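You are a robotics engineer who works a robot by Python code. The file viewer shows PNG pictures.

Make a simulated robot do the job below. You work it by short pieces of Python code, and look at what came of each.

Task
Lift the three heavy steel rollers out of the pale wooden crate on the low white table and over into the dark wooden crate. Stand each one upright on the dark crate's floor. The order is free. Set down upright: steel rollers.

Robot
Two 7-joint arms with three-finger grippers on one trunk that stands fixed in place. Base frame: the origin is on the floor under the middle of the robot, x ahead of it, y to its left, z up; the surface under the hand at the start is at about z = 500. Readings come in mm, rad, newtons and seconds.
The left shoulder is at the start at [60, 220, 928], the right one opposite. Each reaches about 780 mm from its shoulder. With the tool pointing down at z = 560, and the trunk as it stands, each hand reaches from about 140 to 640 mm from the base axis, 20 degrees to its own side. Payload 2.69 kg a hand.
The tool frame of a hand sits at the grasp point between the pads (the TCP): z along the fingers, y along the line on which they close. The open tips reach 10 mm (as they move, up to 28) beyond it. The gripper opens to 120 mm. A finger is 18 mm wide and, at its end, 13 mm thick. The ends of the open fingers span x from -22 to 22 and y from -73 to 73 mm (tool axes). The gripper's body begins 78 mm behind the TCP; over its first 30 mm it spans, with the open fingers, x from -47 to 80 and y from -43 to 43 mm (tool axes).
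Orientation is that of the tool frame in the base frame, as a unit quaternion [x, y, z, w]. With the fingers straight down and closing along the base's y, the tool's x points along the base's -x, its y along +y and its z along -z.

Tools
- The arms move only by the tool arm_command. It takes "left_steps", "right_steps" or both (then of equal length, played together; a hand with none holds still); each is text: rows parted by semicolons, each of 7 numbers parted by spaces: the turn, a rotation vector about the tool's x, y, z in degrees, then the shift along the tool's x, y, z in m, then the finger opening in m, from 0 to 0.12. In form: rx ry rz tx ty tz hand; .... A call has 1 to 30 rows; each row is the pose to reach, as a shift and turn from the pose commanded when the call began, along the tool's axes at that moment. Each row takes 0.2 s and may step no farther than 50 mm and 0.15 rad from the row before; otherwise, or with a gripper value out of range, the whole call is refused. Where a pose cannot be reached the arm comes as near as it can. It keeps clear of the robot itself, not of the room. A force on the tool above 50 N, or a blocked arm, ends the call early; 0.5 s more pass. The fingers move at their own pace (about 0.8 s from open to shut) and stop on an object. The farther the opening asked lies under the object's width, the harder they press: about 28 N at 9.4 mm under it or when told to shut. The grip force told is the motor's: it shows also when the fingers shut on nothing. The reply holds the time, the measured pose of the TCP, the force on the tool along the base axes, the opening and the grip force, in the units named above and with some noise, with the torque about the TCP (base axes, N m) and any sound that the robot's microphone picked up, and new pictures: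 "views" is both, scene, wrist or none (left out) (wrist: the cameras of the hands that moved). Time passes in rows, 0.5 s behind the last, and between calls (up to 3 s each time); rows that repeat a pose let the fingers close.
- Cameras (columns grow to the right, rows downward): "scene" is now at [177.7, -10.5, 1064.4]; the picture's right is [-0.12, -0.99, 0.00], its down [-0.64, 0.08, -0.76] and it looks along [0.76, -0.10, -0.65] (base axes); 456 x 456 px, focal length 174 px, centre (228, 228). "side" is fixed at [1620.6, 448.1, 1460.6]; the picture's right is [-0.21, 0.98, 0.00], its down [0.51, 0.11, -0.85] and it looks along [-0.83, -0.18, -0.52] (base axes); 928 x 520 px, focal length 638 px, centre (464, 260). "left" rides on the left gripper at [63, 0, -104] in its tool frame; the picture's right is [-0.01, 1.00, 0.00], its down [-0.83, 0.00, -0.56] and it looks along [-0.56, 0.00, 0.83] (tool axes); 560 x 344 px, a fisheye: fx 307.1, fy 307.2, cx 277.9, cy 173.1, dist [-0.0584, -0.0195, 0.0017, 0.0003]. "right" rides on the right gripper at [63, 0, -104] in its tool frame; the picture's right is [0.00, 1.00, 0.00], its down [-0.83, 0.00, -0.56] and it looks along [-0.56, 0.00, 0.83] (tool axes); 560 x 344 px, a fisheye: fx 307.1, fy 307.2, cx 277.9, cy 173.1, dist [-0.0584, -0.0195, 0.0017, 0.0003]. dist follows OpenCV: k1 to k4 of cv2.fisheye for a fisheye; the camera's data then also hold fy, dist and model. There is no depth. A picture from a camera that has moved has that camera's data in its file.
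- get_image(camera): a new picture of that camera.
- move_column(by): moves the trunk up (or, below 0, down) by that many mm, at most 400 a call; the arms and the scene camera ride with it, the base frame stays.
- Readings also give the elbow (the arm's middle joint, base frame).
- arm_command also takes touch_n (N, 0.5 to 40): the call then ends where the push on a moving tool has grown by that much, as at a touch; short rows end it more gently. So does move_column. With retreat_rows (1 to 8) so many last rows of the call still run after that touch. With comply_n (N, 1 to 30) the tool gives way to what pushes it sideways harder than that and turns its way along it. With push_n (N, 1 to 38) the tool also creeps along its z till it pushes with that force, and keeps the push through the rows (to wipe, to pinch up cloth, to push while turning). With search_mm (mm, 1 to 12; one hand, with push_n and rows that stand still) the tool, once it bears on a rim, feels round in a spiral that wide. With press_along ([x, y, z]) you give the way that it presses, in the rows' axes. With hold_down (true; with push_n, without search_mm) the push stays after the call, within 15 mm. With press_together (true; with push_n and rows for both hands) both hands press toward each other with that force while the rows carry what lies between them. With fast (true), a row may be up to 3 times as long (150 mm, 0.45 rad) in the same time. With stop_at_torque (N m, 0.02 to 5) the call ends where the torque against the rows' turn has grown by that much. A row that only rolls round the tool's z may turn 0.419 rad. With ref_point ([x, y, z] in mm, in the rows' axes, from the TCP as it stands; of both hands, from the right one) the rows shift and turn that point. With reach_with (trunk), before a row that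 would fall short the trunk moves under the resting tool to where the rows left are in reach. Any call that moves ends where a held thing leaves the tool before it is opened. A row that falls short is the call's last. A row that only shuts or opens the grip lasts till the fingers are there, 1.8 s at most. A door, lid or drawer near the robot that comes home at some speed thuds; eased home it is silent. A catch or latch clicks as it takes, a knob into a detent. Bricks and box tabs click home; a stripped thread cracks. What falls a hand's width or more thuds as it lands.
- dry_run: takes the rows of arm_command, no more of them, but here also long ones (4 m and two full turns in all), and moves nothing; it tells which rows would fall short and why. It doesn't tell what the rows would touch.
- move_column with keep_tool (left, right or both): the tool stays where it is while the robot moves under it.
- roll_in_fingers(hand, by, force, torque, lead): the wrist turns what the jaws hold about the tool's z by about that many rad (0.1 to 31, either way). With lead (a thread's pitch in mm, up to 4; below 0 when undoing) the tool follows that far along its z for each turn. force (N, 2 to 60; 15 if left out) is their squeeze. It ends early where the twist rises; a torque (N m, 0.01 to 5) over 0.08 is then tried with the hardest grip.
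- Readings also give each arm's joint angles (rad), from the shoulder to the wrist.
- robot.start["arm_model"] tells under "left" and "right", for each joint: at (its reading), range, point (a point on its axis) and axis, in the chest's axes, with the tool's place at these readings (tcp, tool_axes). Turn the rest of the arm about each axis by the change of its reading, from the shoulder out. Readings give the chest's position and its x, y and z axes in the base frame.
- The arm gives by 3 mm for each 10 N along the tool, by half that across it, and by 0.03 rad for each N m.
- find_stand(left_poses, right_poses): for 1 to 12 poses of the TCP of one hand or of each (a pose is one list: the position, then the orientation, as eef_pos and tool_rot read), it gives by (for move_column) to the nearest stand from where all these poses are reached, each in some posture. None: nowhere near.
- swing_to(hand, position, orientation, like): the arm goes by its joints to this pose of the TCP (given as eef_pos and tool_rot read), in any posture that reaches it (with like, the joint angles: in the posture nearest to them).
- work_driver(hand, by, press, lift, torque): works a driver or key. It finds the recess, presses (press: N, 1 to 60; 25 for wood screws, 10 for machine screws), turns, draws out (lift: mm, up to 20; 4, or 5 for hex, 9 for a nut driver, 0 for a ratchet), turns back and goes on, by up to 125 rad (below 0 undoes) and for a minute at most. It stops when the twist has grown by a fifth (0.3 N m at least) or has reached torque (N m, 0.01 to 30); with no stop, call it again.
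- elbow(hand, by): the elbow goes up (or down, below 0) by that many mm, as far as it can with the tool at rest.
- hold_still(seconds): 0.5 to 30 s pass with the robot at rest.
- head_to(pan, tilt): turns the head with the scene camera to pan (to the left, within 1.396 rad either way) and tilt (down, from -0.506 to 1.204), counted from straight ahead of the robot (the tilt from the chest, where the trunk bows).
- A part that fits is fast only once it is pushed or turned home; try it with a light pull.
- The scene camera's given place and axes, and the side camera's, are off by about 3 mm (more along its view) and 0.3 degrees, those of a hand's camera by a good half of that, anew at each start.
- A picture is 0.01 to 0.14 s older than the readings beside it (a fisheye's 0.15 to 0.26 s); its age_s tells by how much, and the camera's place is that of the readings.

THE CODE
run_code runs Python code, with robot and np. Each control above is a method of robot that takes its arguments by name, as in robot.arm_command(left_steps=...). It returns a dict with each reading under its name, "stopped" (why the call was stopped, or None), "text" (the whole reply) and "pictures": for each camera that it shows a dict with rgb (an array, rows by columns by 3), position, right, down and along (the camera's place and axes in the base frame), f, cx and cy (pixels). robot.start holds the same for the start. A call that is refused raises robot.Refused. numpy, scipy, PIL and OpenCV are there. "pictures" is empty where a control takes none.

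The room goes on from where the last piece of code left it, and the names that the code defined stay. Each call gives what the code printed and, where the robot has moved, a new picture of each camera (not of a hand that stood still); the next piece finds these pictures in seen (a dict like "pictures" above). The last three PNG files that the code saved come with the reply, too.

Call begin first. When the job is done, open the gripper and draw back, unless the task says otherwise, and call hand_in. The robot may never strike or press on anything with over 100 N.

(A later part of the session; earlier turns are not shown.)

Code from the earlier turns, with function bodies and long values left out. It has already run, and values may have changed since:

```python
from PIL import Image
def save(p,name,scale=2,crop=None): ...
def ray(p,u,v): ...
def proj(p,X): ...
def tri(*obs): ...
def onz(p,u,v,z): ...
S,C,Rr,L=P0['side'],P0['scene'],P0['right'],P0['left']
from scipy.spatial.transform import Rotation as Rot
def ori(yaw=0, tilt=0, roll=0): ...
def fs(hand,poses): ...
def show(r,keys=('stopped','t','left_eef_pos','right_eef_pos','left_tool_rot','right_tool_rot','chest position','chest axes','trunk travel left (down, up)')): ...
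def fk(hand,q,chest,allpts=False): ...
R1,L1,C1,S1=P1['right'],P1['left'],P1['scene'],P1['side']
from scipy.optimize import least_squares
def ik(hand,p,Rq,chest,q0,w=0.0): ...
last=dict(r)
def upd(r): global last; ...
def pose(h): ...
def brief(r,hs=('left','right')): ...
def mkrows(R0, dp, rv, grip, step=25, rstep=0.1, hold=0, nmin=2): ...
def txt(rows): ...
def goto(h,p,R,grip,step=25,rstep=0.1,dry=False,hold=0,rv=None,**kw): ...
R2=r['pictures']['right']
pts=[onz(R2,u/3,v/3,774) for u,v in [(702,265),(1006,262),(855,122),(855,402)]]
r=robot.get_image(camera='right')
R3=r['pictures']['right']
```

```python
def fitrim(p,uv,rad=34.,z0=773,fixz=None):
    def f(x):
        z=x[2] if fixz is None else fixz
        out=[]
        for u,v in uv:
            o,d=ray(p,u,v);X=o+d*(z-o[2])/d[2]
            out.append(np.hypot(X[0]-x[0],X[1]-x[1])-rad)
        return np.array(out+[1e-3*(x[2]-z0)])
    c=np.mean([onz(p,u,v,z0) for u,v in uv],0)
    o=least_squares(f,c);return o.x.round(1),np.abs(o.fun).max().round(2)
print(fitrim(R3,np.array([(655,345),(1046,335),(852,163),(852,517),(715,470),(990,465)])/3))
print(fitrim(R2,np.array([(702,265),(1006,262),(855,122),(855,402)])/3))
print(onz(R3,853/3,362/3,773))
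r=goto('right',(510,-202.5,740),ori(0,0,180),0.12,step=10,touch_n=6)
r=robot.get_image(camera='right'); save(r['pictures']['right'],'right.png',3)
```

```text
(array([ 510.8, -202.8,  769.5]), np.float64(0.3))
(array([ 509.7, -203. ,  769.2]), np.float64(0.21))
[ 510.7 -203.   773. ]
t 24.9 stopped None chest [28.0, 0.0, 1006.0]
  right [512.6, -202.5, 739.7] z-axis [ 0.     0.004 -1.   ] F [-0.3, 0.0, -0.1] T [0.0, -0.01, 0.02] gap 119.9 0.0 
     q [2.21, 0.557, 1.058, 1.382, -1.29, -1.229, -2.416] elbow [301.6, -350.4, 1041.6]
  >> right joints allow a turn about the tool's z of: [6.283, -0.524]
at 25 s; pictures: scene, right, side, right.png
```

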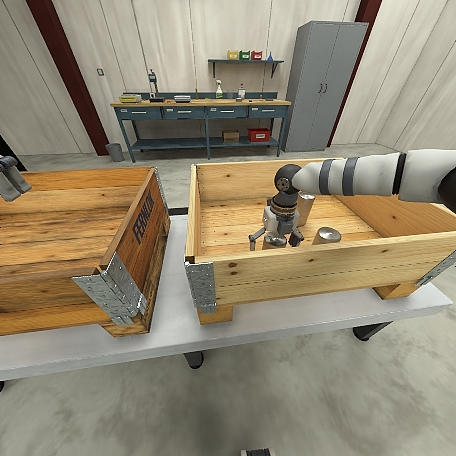

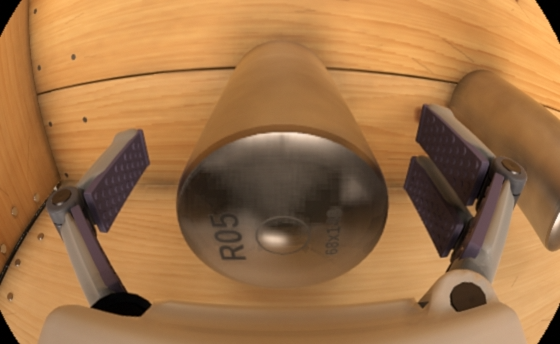

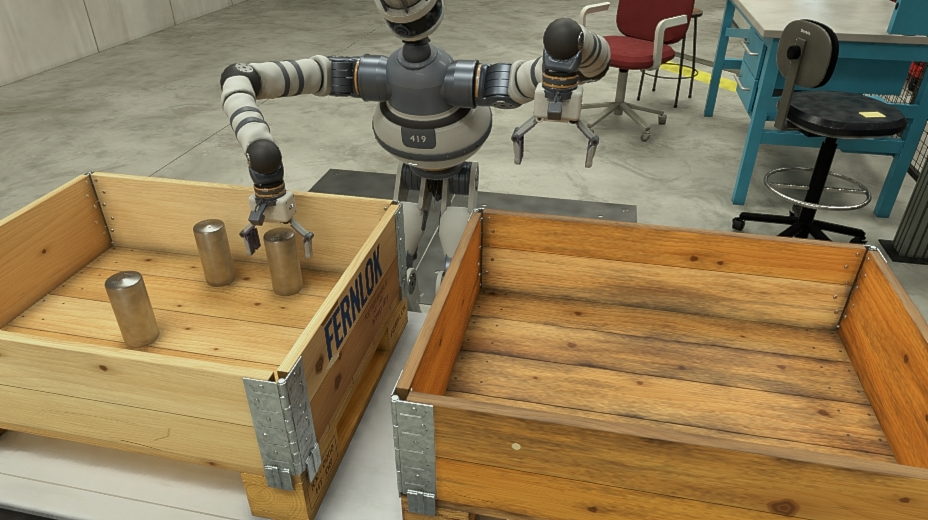

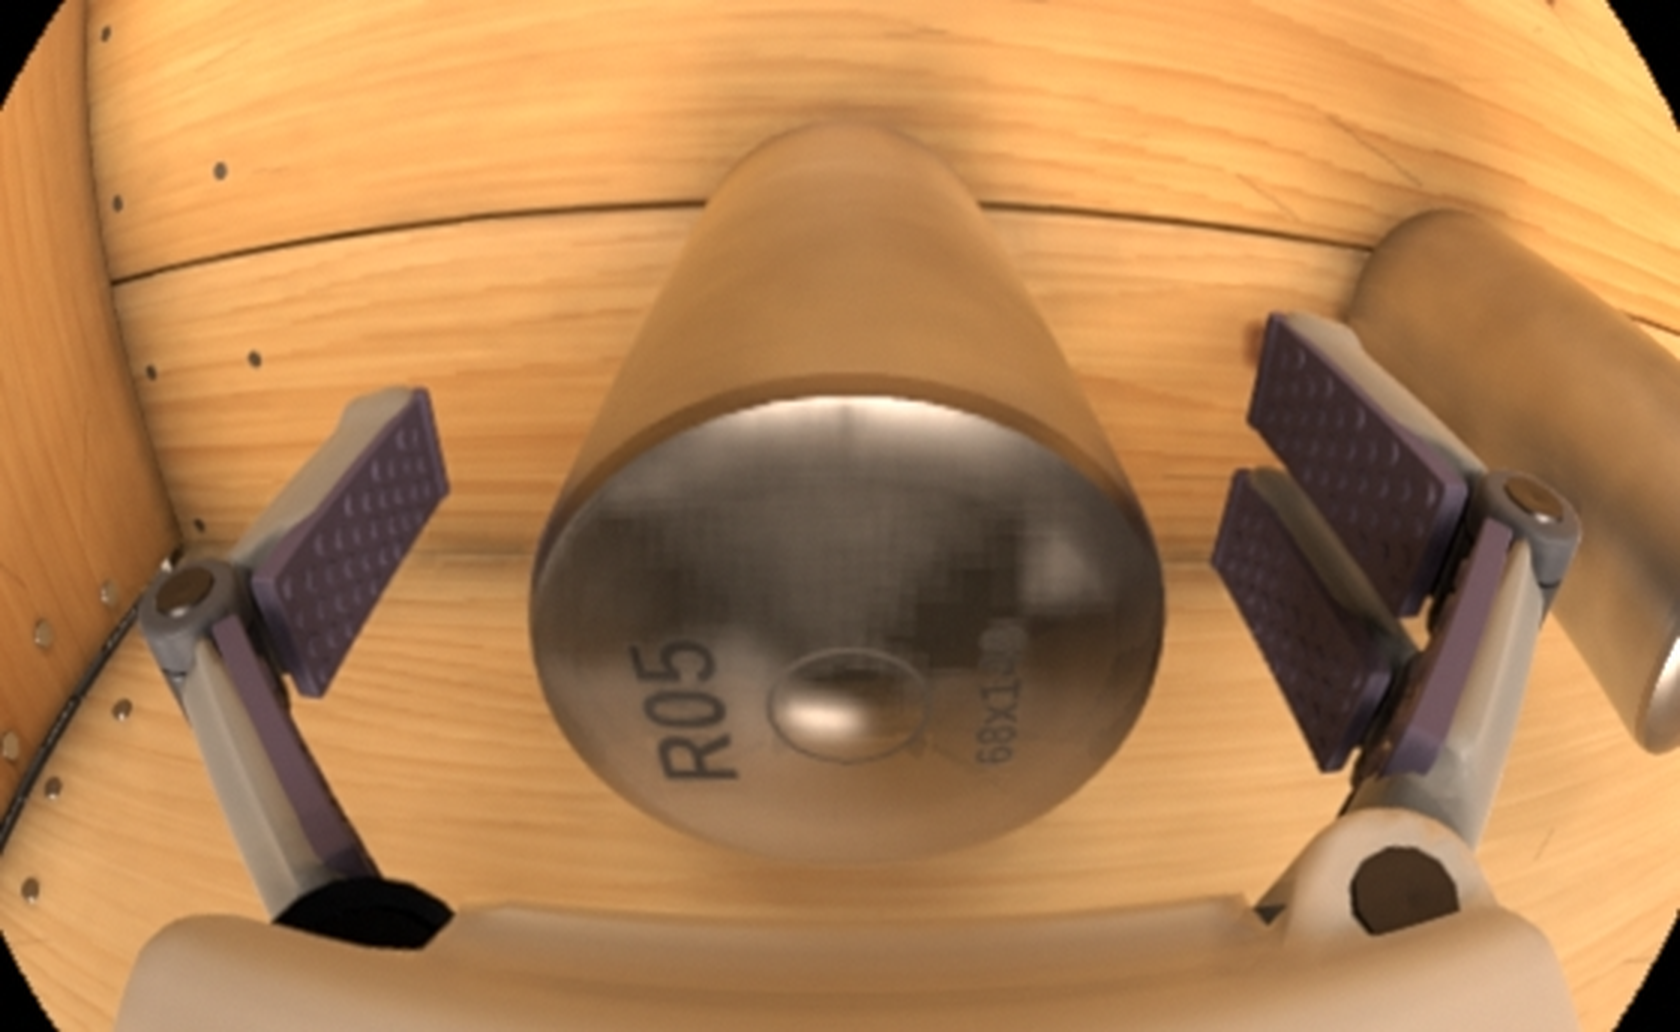

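```python
def avg(h,n=4):
    ps=[];qs=[];fs_=[];ts=[]
    for i in range(n):
        r=upd(robot.hold_still(seconds=0.5)); ps.append(r[h+'_eef_pos']);qs.append(r[h+'_tool_rot']);fs_.append(r[h+'_contact_force']);ts.append(r[h+'_wrist_torque'])
    R=Rot.from_quat(qs).mean()
    last[h+'_eef_pos']=np.mean(ps,0).round(1).tolist(); last[h+'_tool_rot']=R.as_quat().tolist()
    print('avg',h,last[h+'_eef_pos'],'z',R.as_matrix()[:,2].round(3),'F',np.mean(fs_,0).round(1),'T',np.mean(ts,0).round(2),'gap',r[h+'_finger_gap'],r[h+'_finger_force'])
    return np.mean(ps,0),R,np.mean(fs_,0)
def grip(h,g,n=1):
    r=upd(robot.arm_command(**{h+'_steps':'; '.join(['0 0 0 0 0 0 %.4f'%g]*n)})); brief(r,(h,)); return r
avg('right')
r=goto('right',(510.3,-203,740),ori(0,0,180),0.085,hold=2)
grip('right',0.0,3)
avg('right',2)
Rc=ori(0,0,180)
def shift(h,Rc,dp,g,step=10,hold=0,rv=(0,0,0),rstep=0.05,dry=False,**kw):
    rows=mkrows(Rc,np.array(dp,float),np.array(rv,float),g,step,rstep,hold)
    if dry: return robot.dry_run(**{h+'_steps':txt(rows)})['text']
    r=upd(robot.arm_command(**{h+'_steps':txt(rows)},**kw)); brief(r,(h,)); return r
shift('right',Rc,(0,0,8),0,step=2,hold=2)
shift('right',Rc,(0,0,10),0,step=2,hold=2)
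avg('right',2)
```

```text
avg right [512.6, -202.6, 739.6] z [ 0.     0.006 -1.   ] F [ 0.2 -0.1 -0.2] T [-0.01  0.    0.01] gap 119.9 0.0
t 28.0 stopped None chest [28.1, 0.0, 1006.0]
  right [510.6, -202.2, 738.8] z-axis [ 0.    -0.002 -1.   ] F [0.0, -0.6, 0.0] T [-0.03, 0.01, -0.02] gap 85.0 0.0 
     q [2.215, 0.557, 1.051, 1.391, -1.293, -1.23, -2.407] elbow [299.9, -354.8, 1044.1]
  >> right joints allow a turn about the tool's z of: [6.283, -0.524]
t 29.4 stopped None chest [28.0, 0.0, 1006.0]
  right [510.6, -201.9, 739.2] z-axis [ 0.    -0.002 -1.   ] F [0.1, 0.5, 0.4] T [0.0, 0.0, 0.02] gap 67.4 28.2 
     q [2.215, 0.557, 1.051, 1.393, -1.293, -1.23, -2.407] elbow [306.0, -353.1, 1047.3]
  >> right joints allow a turn about the tool's z of: [6.283, -0.524]
avg right [510.6, -201.9, 739.2] z [ 0.    -0.002 -1.   ] F [0.2 0.2 0.2] T [-0.   -0.04 -0.01] gap 67.4 28.4
t 32.1 stopped None chest [27.8, -0.2, 1005.2]
  right [510.6, -201.9, 739.2] z-axis [ 0.    -0.002 -1.   ] F [3.1, 5.7, -18.6] T [0.05, -0.19, -0.05] gap 67.4 27.3 
     q [2.22, 0.559, 1.047, 1.401, -1.293, -1.227, -2.403] elbow [301.5, -352.0, 1043.1]
  >> right joints allow a turn about the tool's z of: [6.283, -0.524]
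t 34.0 stopped None chest [28.0, -0.5, 1005.2]
  right [509.3, -203.0, 746.0] z-axis [-0.006 -0.002 -1.   ] F [0.0, 3.7, -27.9] T [0.07, -0.04, -0.04] gap 67.4 27.6 
     q [2.234, 0.564, 1.047, 1.407, -1.281, -1.241, -2.405] elbow [297.0, -354.1, 1049.0]
  >> right joints allow a turn about the tool's z of: [6.283, -0.524]
avg right [509.3, -203.0, 746.1] z [-0.006 -0.002 -1.   ] F [ -0.6   3.8 -26.6] T [ 0.04 -0.08 -0.02] gap 67.4 27.0
at 35 s; pictures: scene, right, side
```

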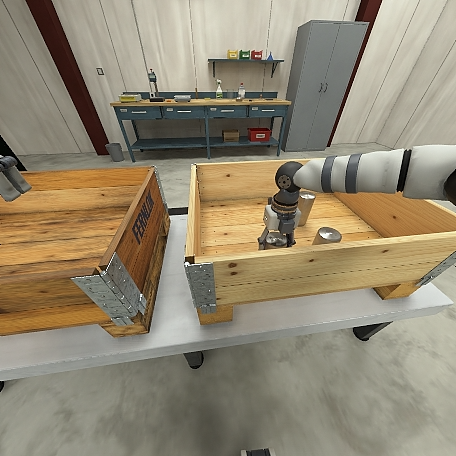

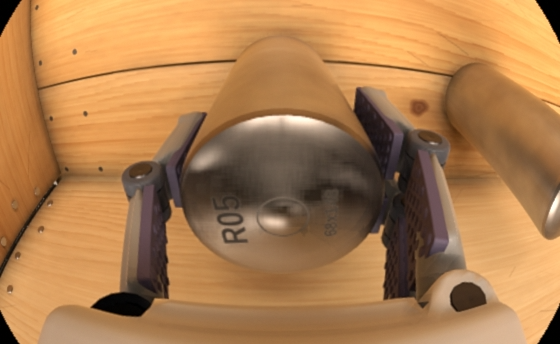

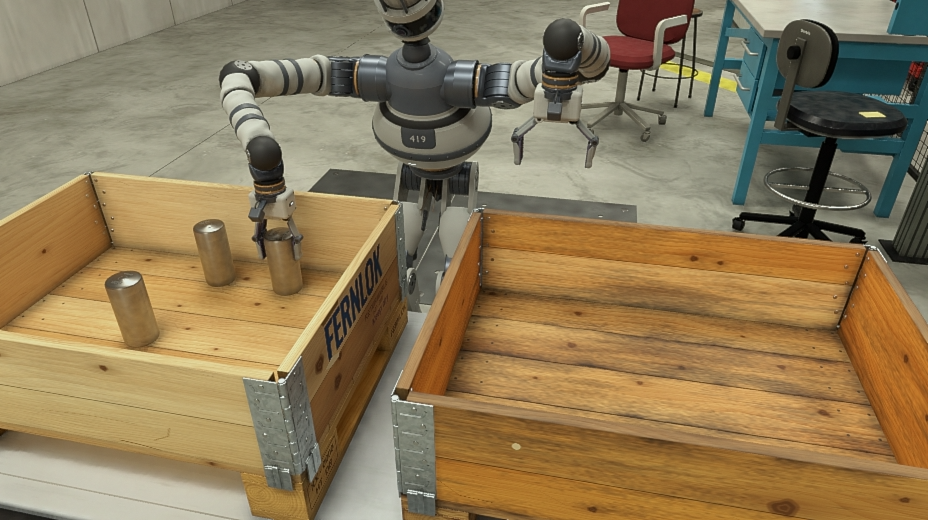

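```python
r=robot.get_image(camera='right'); R5=r['pictures']['right']; save(R5,'right.png',3)
S5=robot.get_image(camera='side')['pictures']['side']
a=Image.fromarray(S['rgb']).crop((240,200,330,310)).resize((630,770),Image.LANCZOS);b=Image.fromarray(S5['rgb']).crop((240,200,330,310)).resize((630,770),Image.LANCZOS)
im=Image.new('RGB',(1260,770));im.paste(a,(0,0));im.paste(b,(630,0));im.save('cmp.png')
print(np.pi*0.034**2*0.14*7850*9.81)
```

```text
39.15384403990485
at 35 s; pictures: right.png, cmp.png
```

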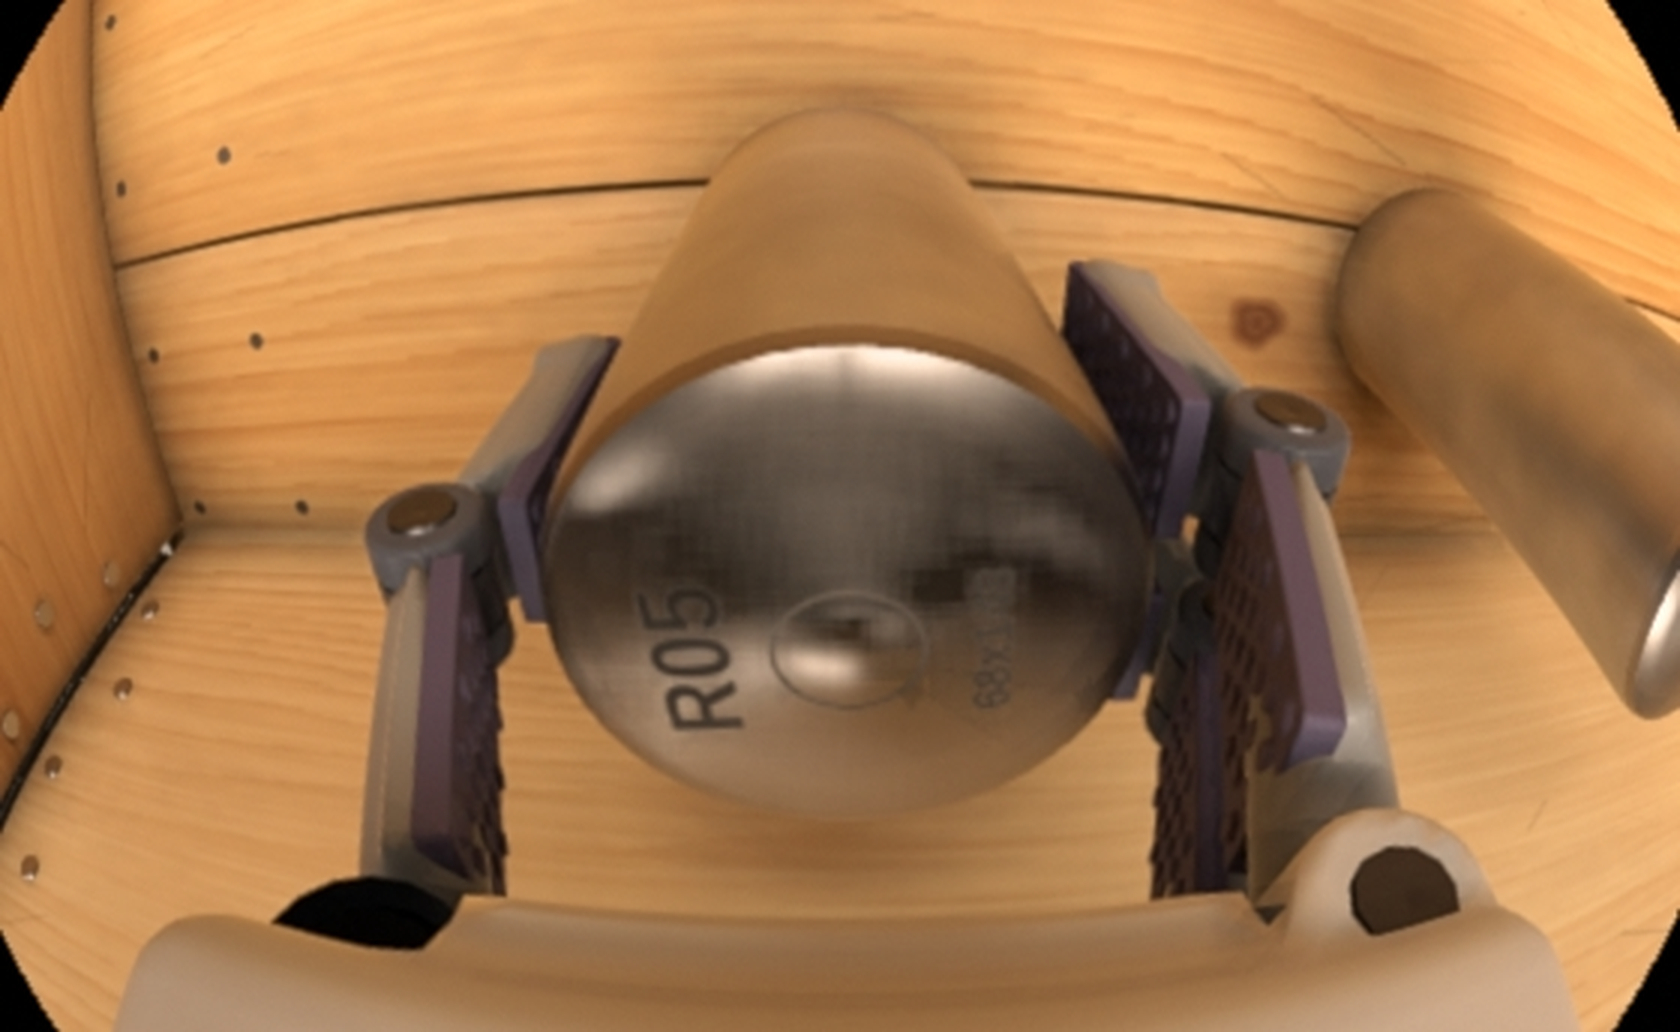

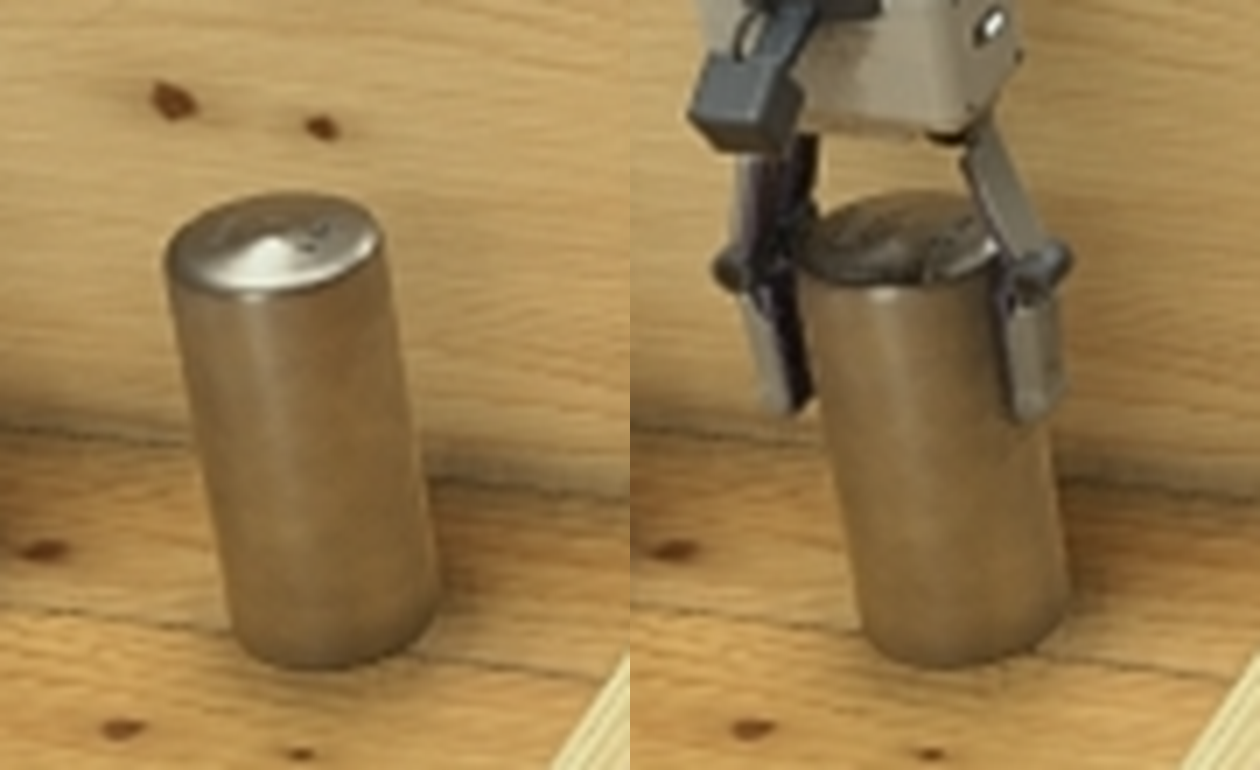

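```python
print('top centre',onz(R5,850/3,650/3,773), fitrim(R5,np.array([(548,585),(1152,565),(852,326),(852,818)])/3))
for i in range(2):
    shift('right',Rc,(0,0,4),0,step=0.7,hold=3)
r=robot.get_image(camera='right'); R6=r['pictures']['right']; save(R6,'right.png',3)
```

```text
top centre [ 503.4 -205.1  773. ] (array([ 509.1, -205.1,  775.5]), np.float64(0.63))
t 37.3 stopped None chest [28.8, 0.1, 1004.9]
  right [508.4, -203.8, 753.3] z-axis [-0.002 -0.002 -1.   ] F [-2.3, -0.7, -26.4] T [0.02, -0.09, -0.1] gap 67.4 27.2 
     q [2.248, 0.564, 1.051, 1.408, -1.274, -1.253, -2.403] elbow [300.2, -356.1, 1052.6]
  >> right joints allow a turn about the tool's z of: [6.283, -0.524]
t 39.6 stopped None chest [28.7, -0.0, 1004.9]
  right [510.9, -204.6, 757.8] z-axis [-0.002 -0.    -1.   ] F [-2.5, -1.5, -25.6] T [0.02, -0.1, 0.0] gap 67.2 27.5 
     q [2.257, 0.567, 1.051, 1.408, -1.272, -1.258, -2.407] elbow [298.1, -356.0, 1055.3]
  >> right joints allow a turn about the tool's z of: [6.283, -0.524]
at 40 s; pictures: scene, right, side, right.png
```

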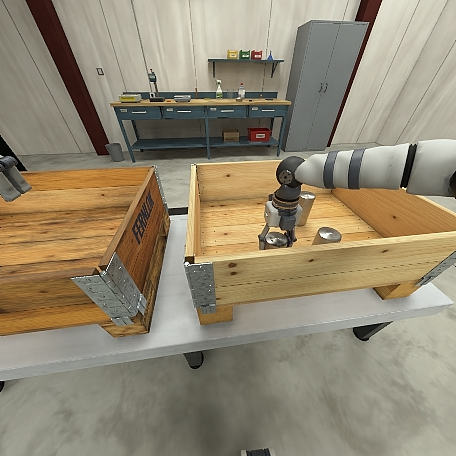

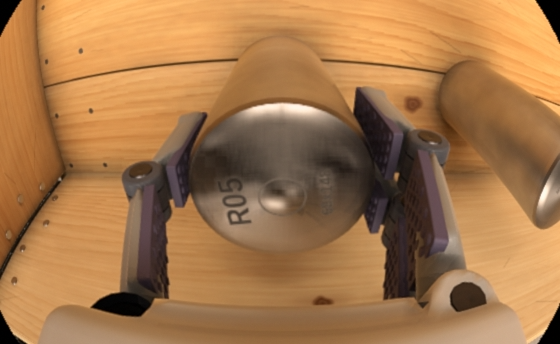

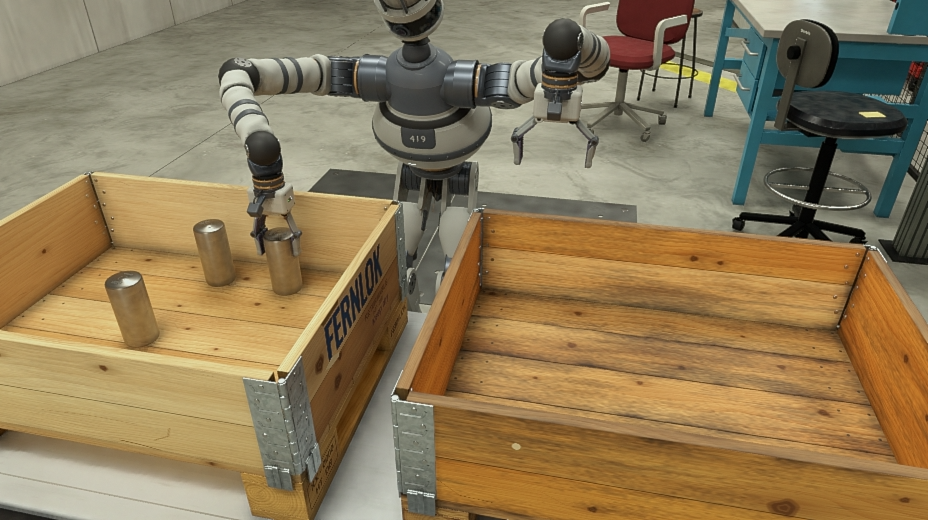

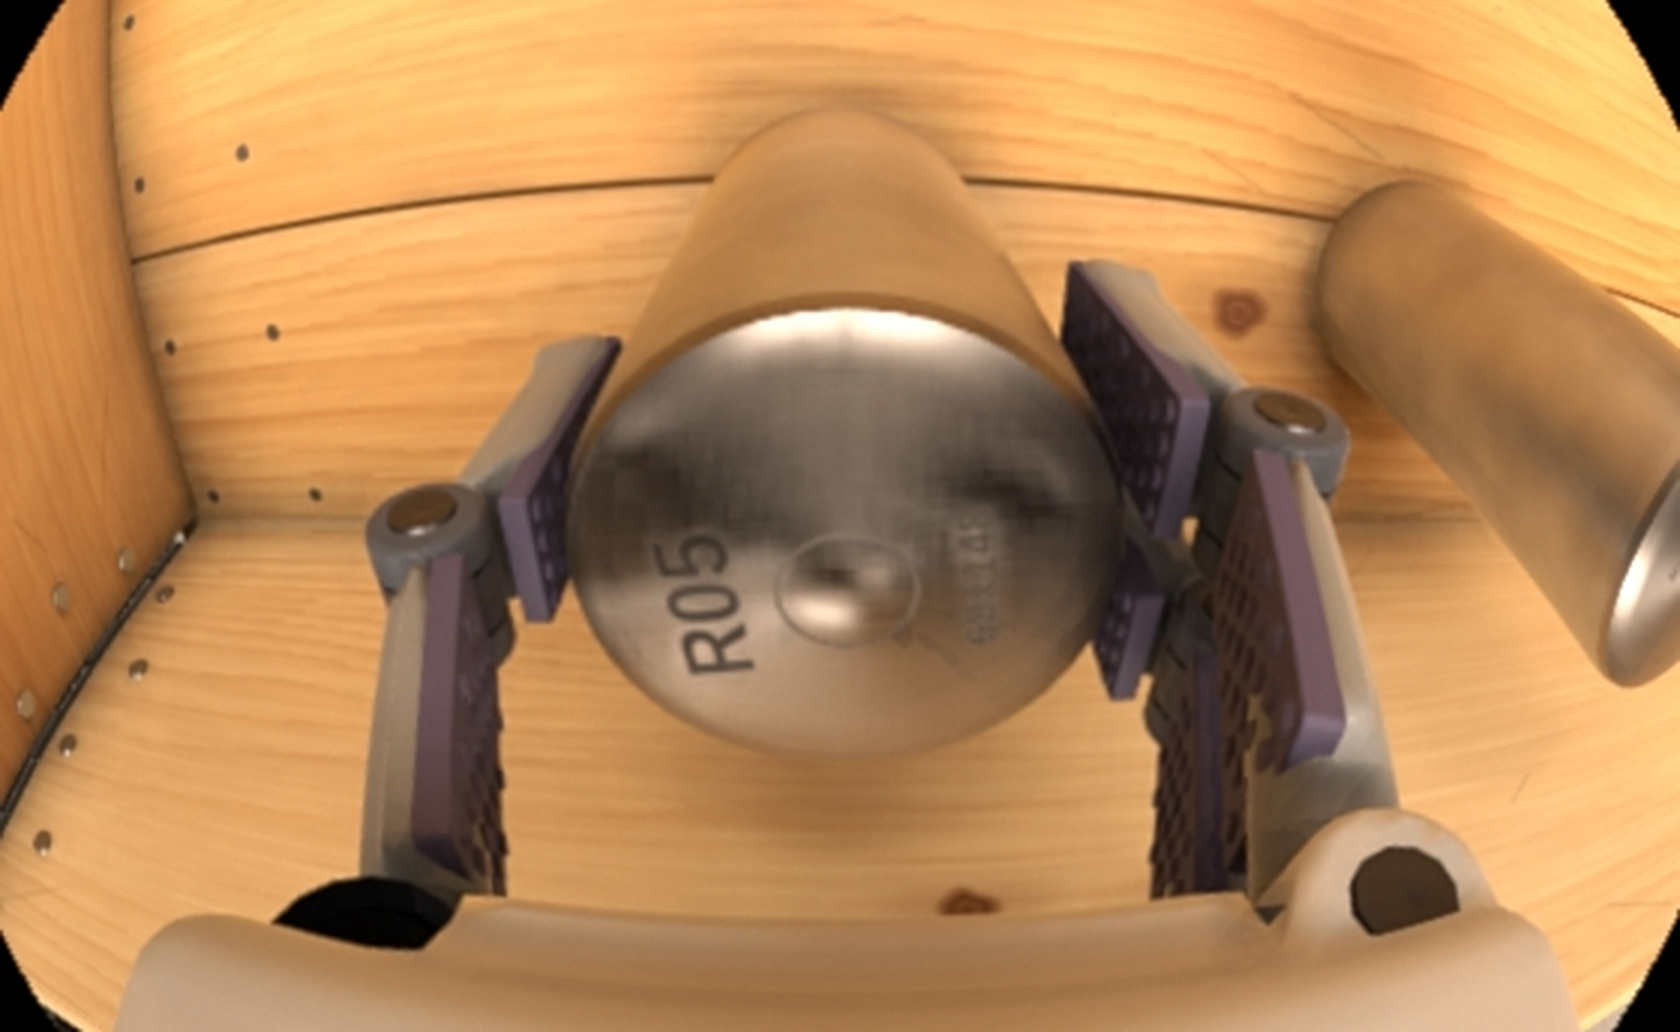

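```python
for i in range(3):
    r=upd(robot.hold_still(seconds=2)); print(r['t'],r['right_eef_pos'],r['right_contact_force'],r['right_wrist_torque'],r['right_finger_gap'],r['right_finger_force'])
shift('right',Rc,(0,0,-9),0,step=2,hold=2)
grip('right',0.09,2)
avg('right',2)
```

```text
41.6 [510.9, -204.6, 757.8] [-2.1, -2.9, -25.6] [0.03, -0.07, -0.02] 67.2 26.7
43.6 [510.9, -204.6, 757.8] [-1.3, -1.7, -25.1] [0.02, -0.07, -0.06] 67.2 27.6
45.6 [510.9, -204.6, 757.8] [-0.9, -1.6, -25.4] [0.01, -0.1, -0.05] 67.2 26.9
t 47.5 stopped None chest [26.9, -0.2, 1004.5]
  right [511.0, -204.6, 757.8] z-axis [-0.002 -0.002 -1.   ] F [-5.6, -3.2, -7.6] T [-0.02, 0.01, 0.02] gap 67.2 27.5 
     q [2.255, 0.564, 1.051, 1.401, -1.269, -1.257, -2.41] elbow [298.9, -355.0, 1051.3]
  >> right joints allow a turn about the tool's z of: [6.283, -0.524]
t 48.9 stopped None chest [26.9, 0.2, 1004.5]
  right [511.1, -204.5, 757.7] z-axis [-0.002 -0.    -1.   ] F [0.3, -0.2, -0.7] T [-0.04, 0.04, 0.01] gap 89.5 0.1 
     q [2.255, 0.564, 1.049, 1.401, -1.269, -1.255, -2.412] elbow [297.4, -352.1, 1050.2]
  >> right joints allow a turn about the tool's z of: [6.283, -0.524]
avg right [510.9, -204.6, 757.4] z [-0.002 -0.001 -1.   ] F [-0.8  0.5 -0.2] T [-0.03 -0.02 -0.  ] gap 89.5 0.0
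at 50 s; pictures: scene, right, side
```

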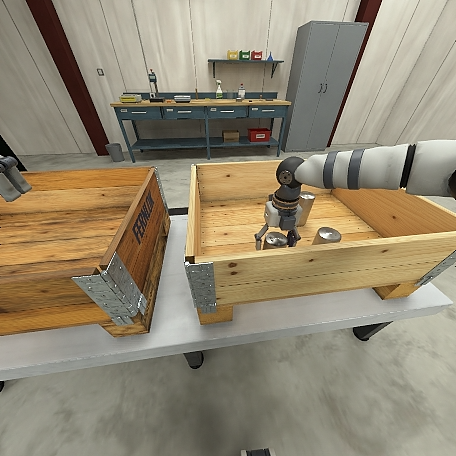

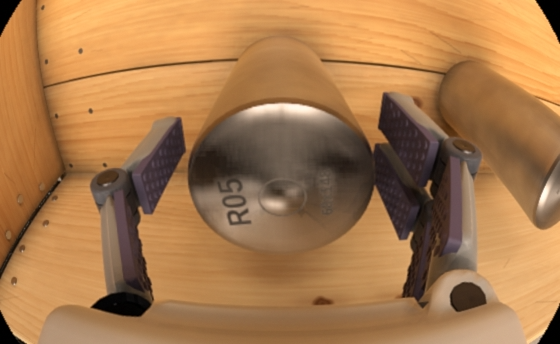

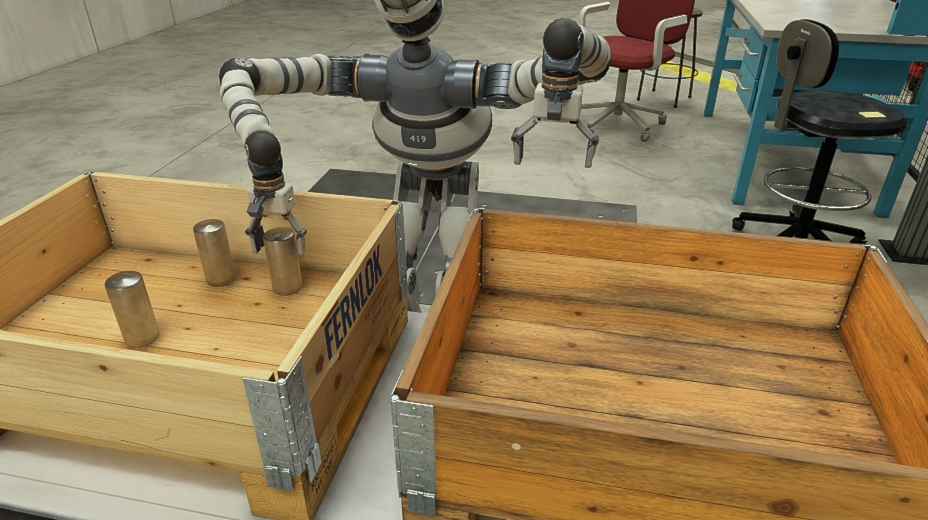

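```python
r=upd(robot.hold_still(seconds=2)); F0=np.array(r['right_contact_force']);T0=np.array(r['right_wrist_torque']);print(F0,T0)
log=[]
def probe(dy):
    rows=mkrows(Rc,np.array([0,dy,0.]),np.zeros(3),0.09,1.0,0.1,6)
    r=upd(robot.arm_command(right_steps=txt(rows)))
    F=np.array(r['right_contact_force'])-F0;T=np.array(r['right_wrist_torque'])-T0
    print(dy,r['right_eef_pos'],F.round(1),T.round(2),r['right_finger_gap'],r['stopped']); log.append((r['right_eef_pos'],F,T))
for dy in (9,3,3,2,2,2):
    probe(dy)
S7=robot.get_image(camera='side')['pictures']['side']
for dy in (-2,-2,-2,-3,-3,-9):
    probe(dy)
a=Image.fromarray(S5['rgb']).crop((240,200,330,310)).resize((630,770),Image.LANCZOS);b=Image.fromarray(S7['rgb']).crop((240,200,330,310)).resize((630,770),Image.LANCZOS)
im=Image.new('RGB',(1260,770));im.paste(a,(0,0));im.paste(b,(630,0));im.save('cmp.png')
```

```text
[-0.3  0.2 -0.3] [-0.01 -0.04 -0.04]
9 [508.8, -194.8, 758.2] [ 0.  -0.1 -0.1] [0.03 0.03 0.06] 89.5 None
3 [510.5, -192.5, 757.3] [ 0.2 -5.1 -2.1] [0.   0.02 0.03] 89.9 None
3 [508.9, -192.3, 756.8] [ 1.2 -9.4  1.2] [-0.1   0.04  0.12] 91.2 None
2 [508.9, -191.9, 756.6] [  0.5 -11.8   1.1] [-0.24  0.03  0.07] 91.7 None
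2 [509.0, -190.2, 757.3] [  0.  -12.8   0.5] [-0.28  0.08  0.03] 91.7 None
2 [509.3, -186.6, 757.7] [ -0.1 -12.3   4.2] [-0.33  0.07  0.08] 91.9 None
-2 [508.6, -190.0, 757.0] [ -0.2 -12.5   0.5] [-0.21  0.07  0.05] 91.6 None
-2 [509.2, -191.7, 756.8] [  0.5 -11.5  -0.9] [-0.15  0.04  0.07] 91.6 None
-2 [509.4, -192.2, 757.0] [-1.1 -7.8 -1.3] [-0.08  0.08 -0.03] 91.0 None
-3 [508.5, -191.7, 757.8] [-0.3 -2.7  0.1] [-0.01  0.06  0.01] 90.1 None
-3 [510.1, -193.6, 759.6] [-0.1 -0.2  0.5] [0.   0.05 0.01] 89.4 None
-9 [510.1, -203.4, 757.1] [-0.4 -0.2  0.8] [ 0.02  0.02 -0.01] 89.4 None
at 81 s; pictures: scene, side, cmp.png
```

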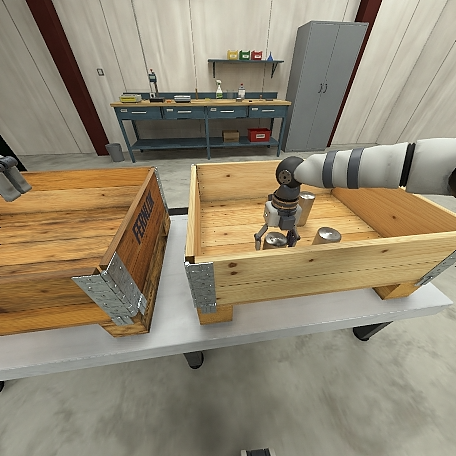

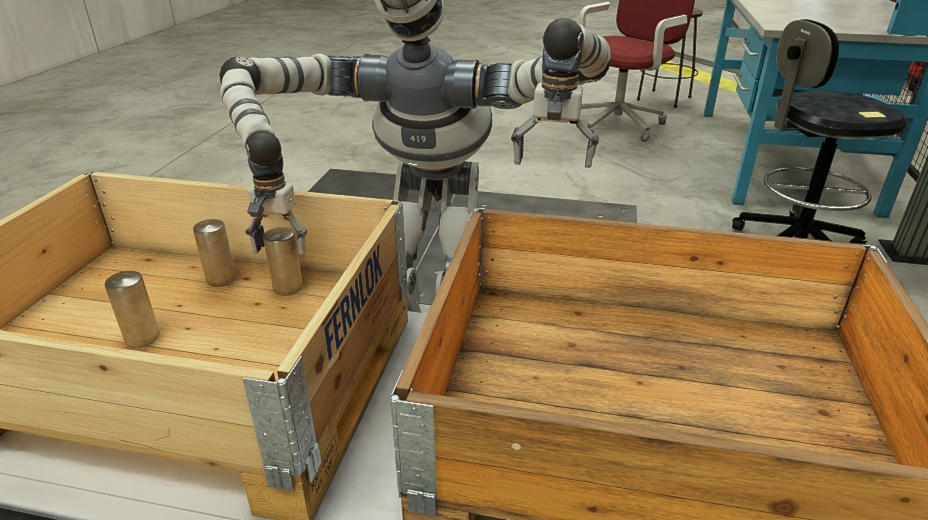

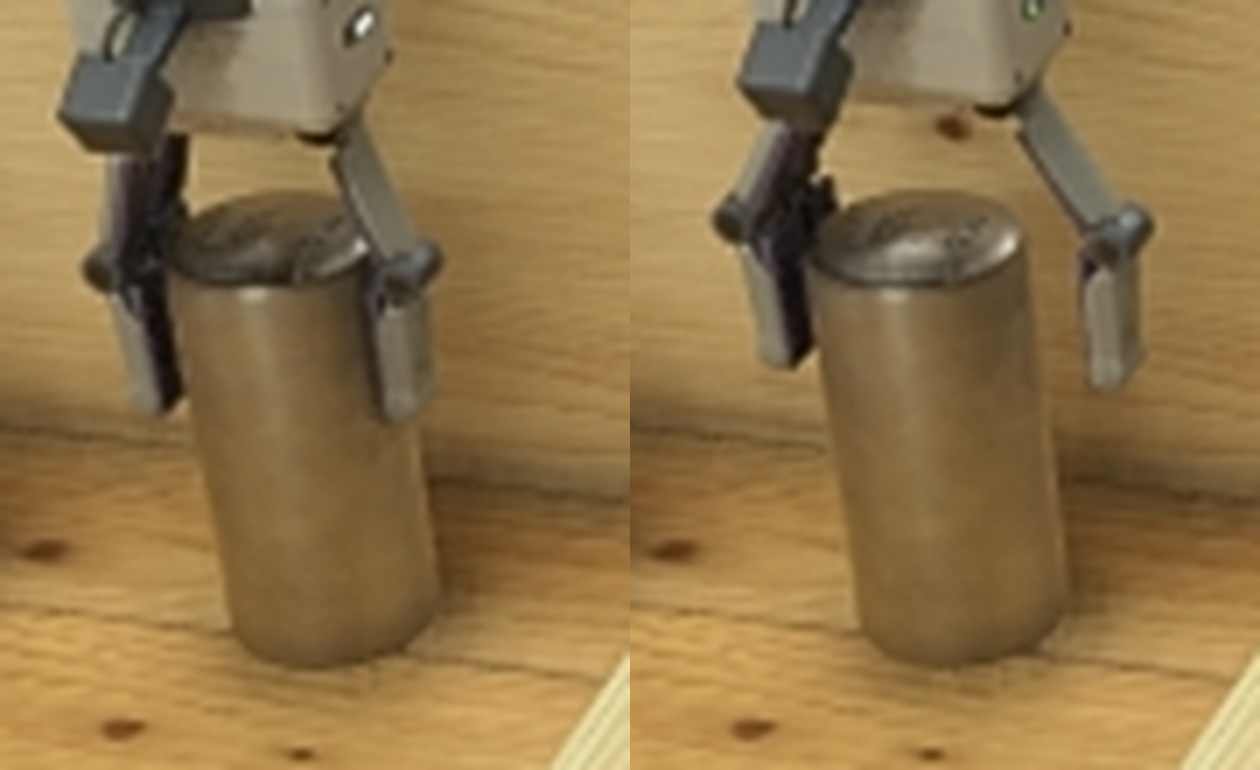

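```python
camT=dict(position=np.array([63,0,-104.]),right=np.array([0,1.,0]),down=np.array([-0.83,0,-0.5576]),along=np.array([-0.5576,0,0.83]),f=307.1,fy=307.2,cx=277.9,cy=173.1,dist=Rr['dist'],model='fisheye')
def onx(u,v,x):
    o,d=ray(camT,u/3,v/3);return (o+d*(x-o[0])/d[0]).round(1)
print('gap67 single: knuckle',onx(420,510,10),'pad tip',onx(618,340,9),'pad root',onx(530,485,9),'pad root far',onx(548,620,-9),'prox pad top',onx(462,558,9),'prox pad bottom',onx(445,850,9))
print('gap67 double: knuckle',onx(1290,412,23),'pad tip',onx(1070,265,22),'pad root',onx(1183,400,22),'prox top',onx(1255,455,22),'prox bottom',onx(1305,720,22),'pivot',onx(1403,890,26))
print('gap120 single: knuckle',onx(183,592,10),'pad tip',onx(428,392,9),'pad root',onx(270,580,9),'prox top',onx(237,620,9),'prox bottom',onx(360,850,9))
print('gap120 double: knuckle',onx(1533,497,23),'pad tip',onx(1272,315,22),'pad root',onx(1450,495,22),'prox top',onx(1487,520,22),'prox bottom',onx(1405,740,22))
# lift the hand clear and look at it from the head
avg('right',1)
r=goto('right',(510,-204,880),ori(0,0,180),0.09,step=20)
r=goto('right',(430,-130,960),ori(0,0,180),0.068,step=25,hold=3)
r=upd(robot.head_to(pan=-0.4,tilt=0.3)); save(r['pictures']['scene'],'scene.png',3)
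```

```text
gap67 single: knuckle [ 10.  -47.3 -23.2] pad tip [  9.  -33.7  26.5] pad root [  9.  -35.4 -16.4] pad root far [ -9.  -35.8 -19.4] prox pad top [  9.  -39.2 -30.9] prox pad bottom [  9.  -29.  -67.9]
gap67 double: knuckle [ 23.   49.3 -23.7] pad tip [22.  35.4 25.4] pad root [ 22.   37.5 -20. ] prox top [ 22.   41.6 -31.6] prox bottom [ 22.   31.5 -67. ] pivot [ 26.   30.1 -84.1]
gap120 single: knuckle [ 10.  -74.7 -40.1] pad tip [  9.  -60.3  10.3] pad root [  9.  -63.1 -35.8] prox top [  9.  -64.1 -43. ] prox bottom [  9.  -36.4 -69.2]
gap120 double: knuckle [ 23.   76.7 -40.1] pad tip [22.  62.9  9.6] pad root [ 22.   64.  -38.5] prox top [ 22.   66.6 -43.1] prox bottom [ 22.  39. -70.]
avg right [510.1, -203.4, 757.1] z [-0.    -0.002 -1.   ] F [-0.1 -1.  -0.2] T [0.01 0.01 0.03] gap 89.4 0.0
t 83.4 stopped None chest [28.2, -0.1, 1002.8]
  right [509.6, -203.8, 881.3] z-axis [ 0.002 -0.    -1.   ] F [-1.0, -0.4, 0.6] T [0.01, 0.0, 0.01] gap 89.4 0.0 
     q [2.48, 0.546, 1.105, 1.33, -1.122, -1.497, -2.473] elbow [284.7, -349.5, 1105.1]
  >> right joints allow a turn about the tool's z of: [6.283, -0.524]
t 85.6 stopped None chest [26.9, 1.2, 1005.6]
  right [427.1, -130.4, 959.2] z-axis [ 0.002 -0.    -1.   ] F [-0.2, -0.6, -0.2] T [-0.02, -0.01, 0.02] gap 67.4 0.1 
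     q [2.667, 0.51, 1.223, 1.588, -0.986, -1.59, -2.162] elbow [257.7, -336.1, 1160.6]
  >> right joints allow a turn about the tool's z of: [5.411, -0.873]
at 87 s; pictures: scene, right, side, scene.png
```

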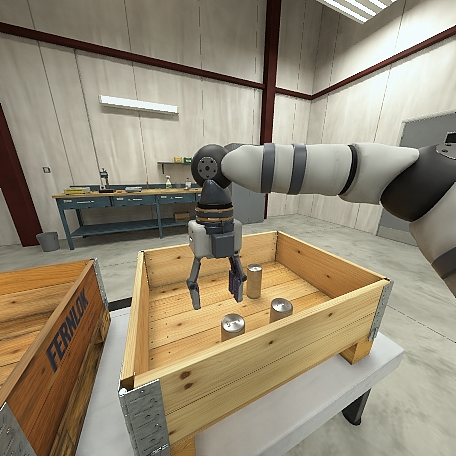

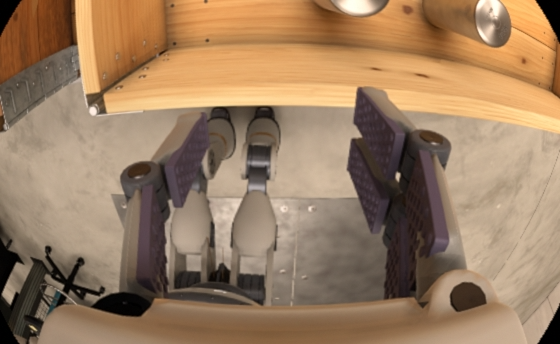

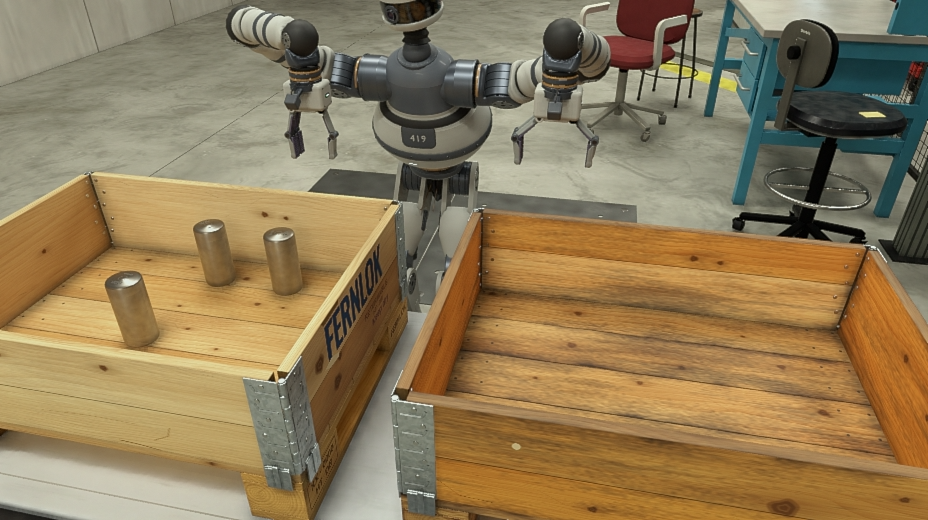

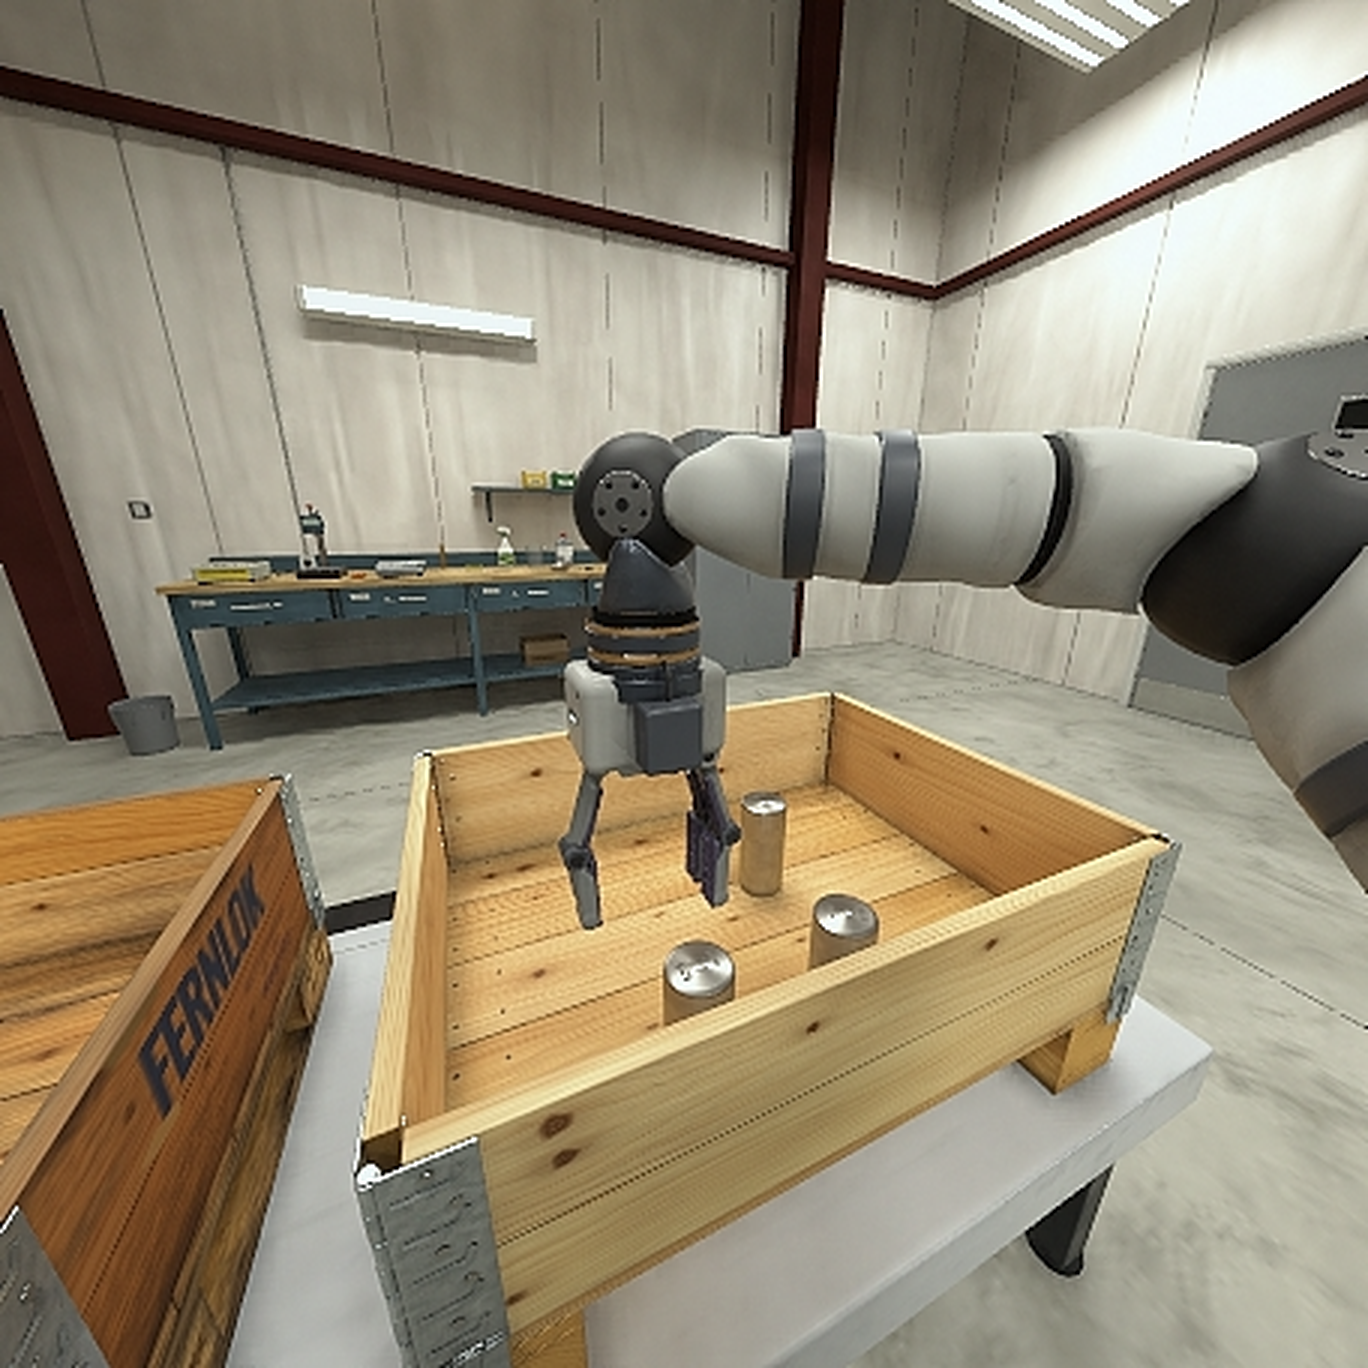

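```python
r=upd(robot.head_to(pan=-0.2,tilt=0.75))
r=goto('right',(510,-204,880),ori(0,0,180),0.11,step=25)
r=goto('right',(510,-204,800),ori(0,0,180),0.11,step=20,hold=2)
r=robot.get_image(camera='right'); R8=r['pictures']['right']; save(R8,'right.png',3)
```

```text
t 90.2 stopped None chest [28.4, -1.1, 1003.5]
  right [512.3, -202.6, 879.1] z-axis [-0.004 -0.    -1.   ] F [0.4, 0.7, 1.0] T [-0.01, -0.01, 0.0] gap 110.0 0.1 
     q [2.459, 0.545, 1.136, 1.316, -1.141, -1.515, -2.478] elbow [285.9, -351.2, 1102.2]
  >> right joints allow a turn about the tool's z of: [6.283, -0.524]
t 91.9 stopped None chest [28.2, -1.1, 1003.8]
  right [508.6, -203.6, 800.9] z-axis [-0.006 -0.004 -1.   ] F [1.0, -0.9, -0.8] T [0.02, 0.0, 0.0] gap 110.0 0.0 
     q [2.351, 0.565, 1.056, 1.4, -1.206, -1.335, -2.429] elbow [292.2, -354.3, 1074.2]
  >> right joints allow a turn about the tool's z of: [6.283, -0.524]
at 92 s; pictures: scene, right, side, right.png
```

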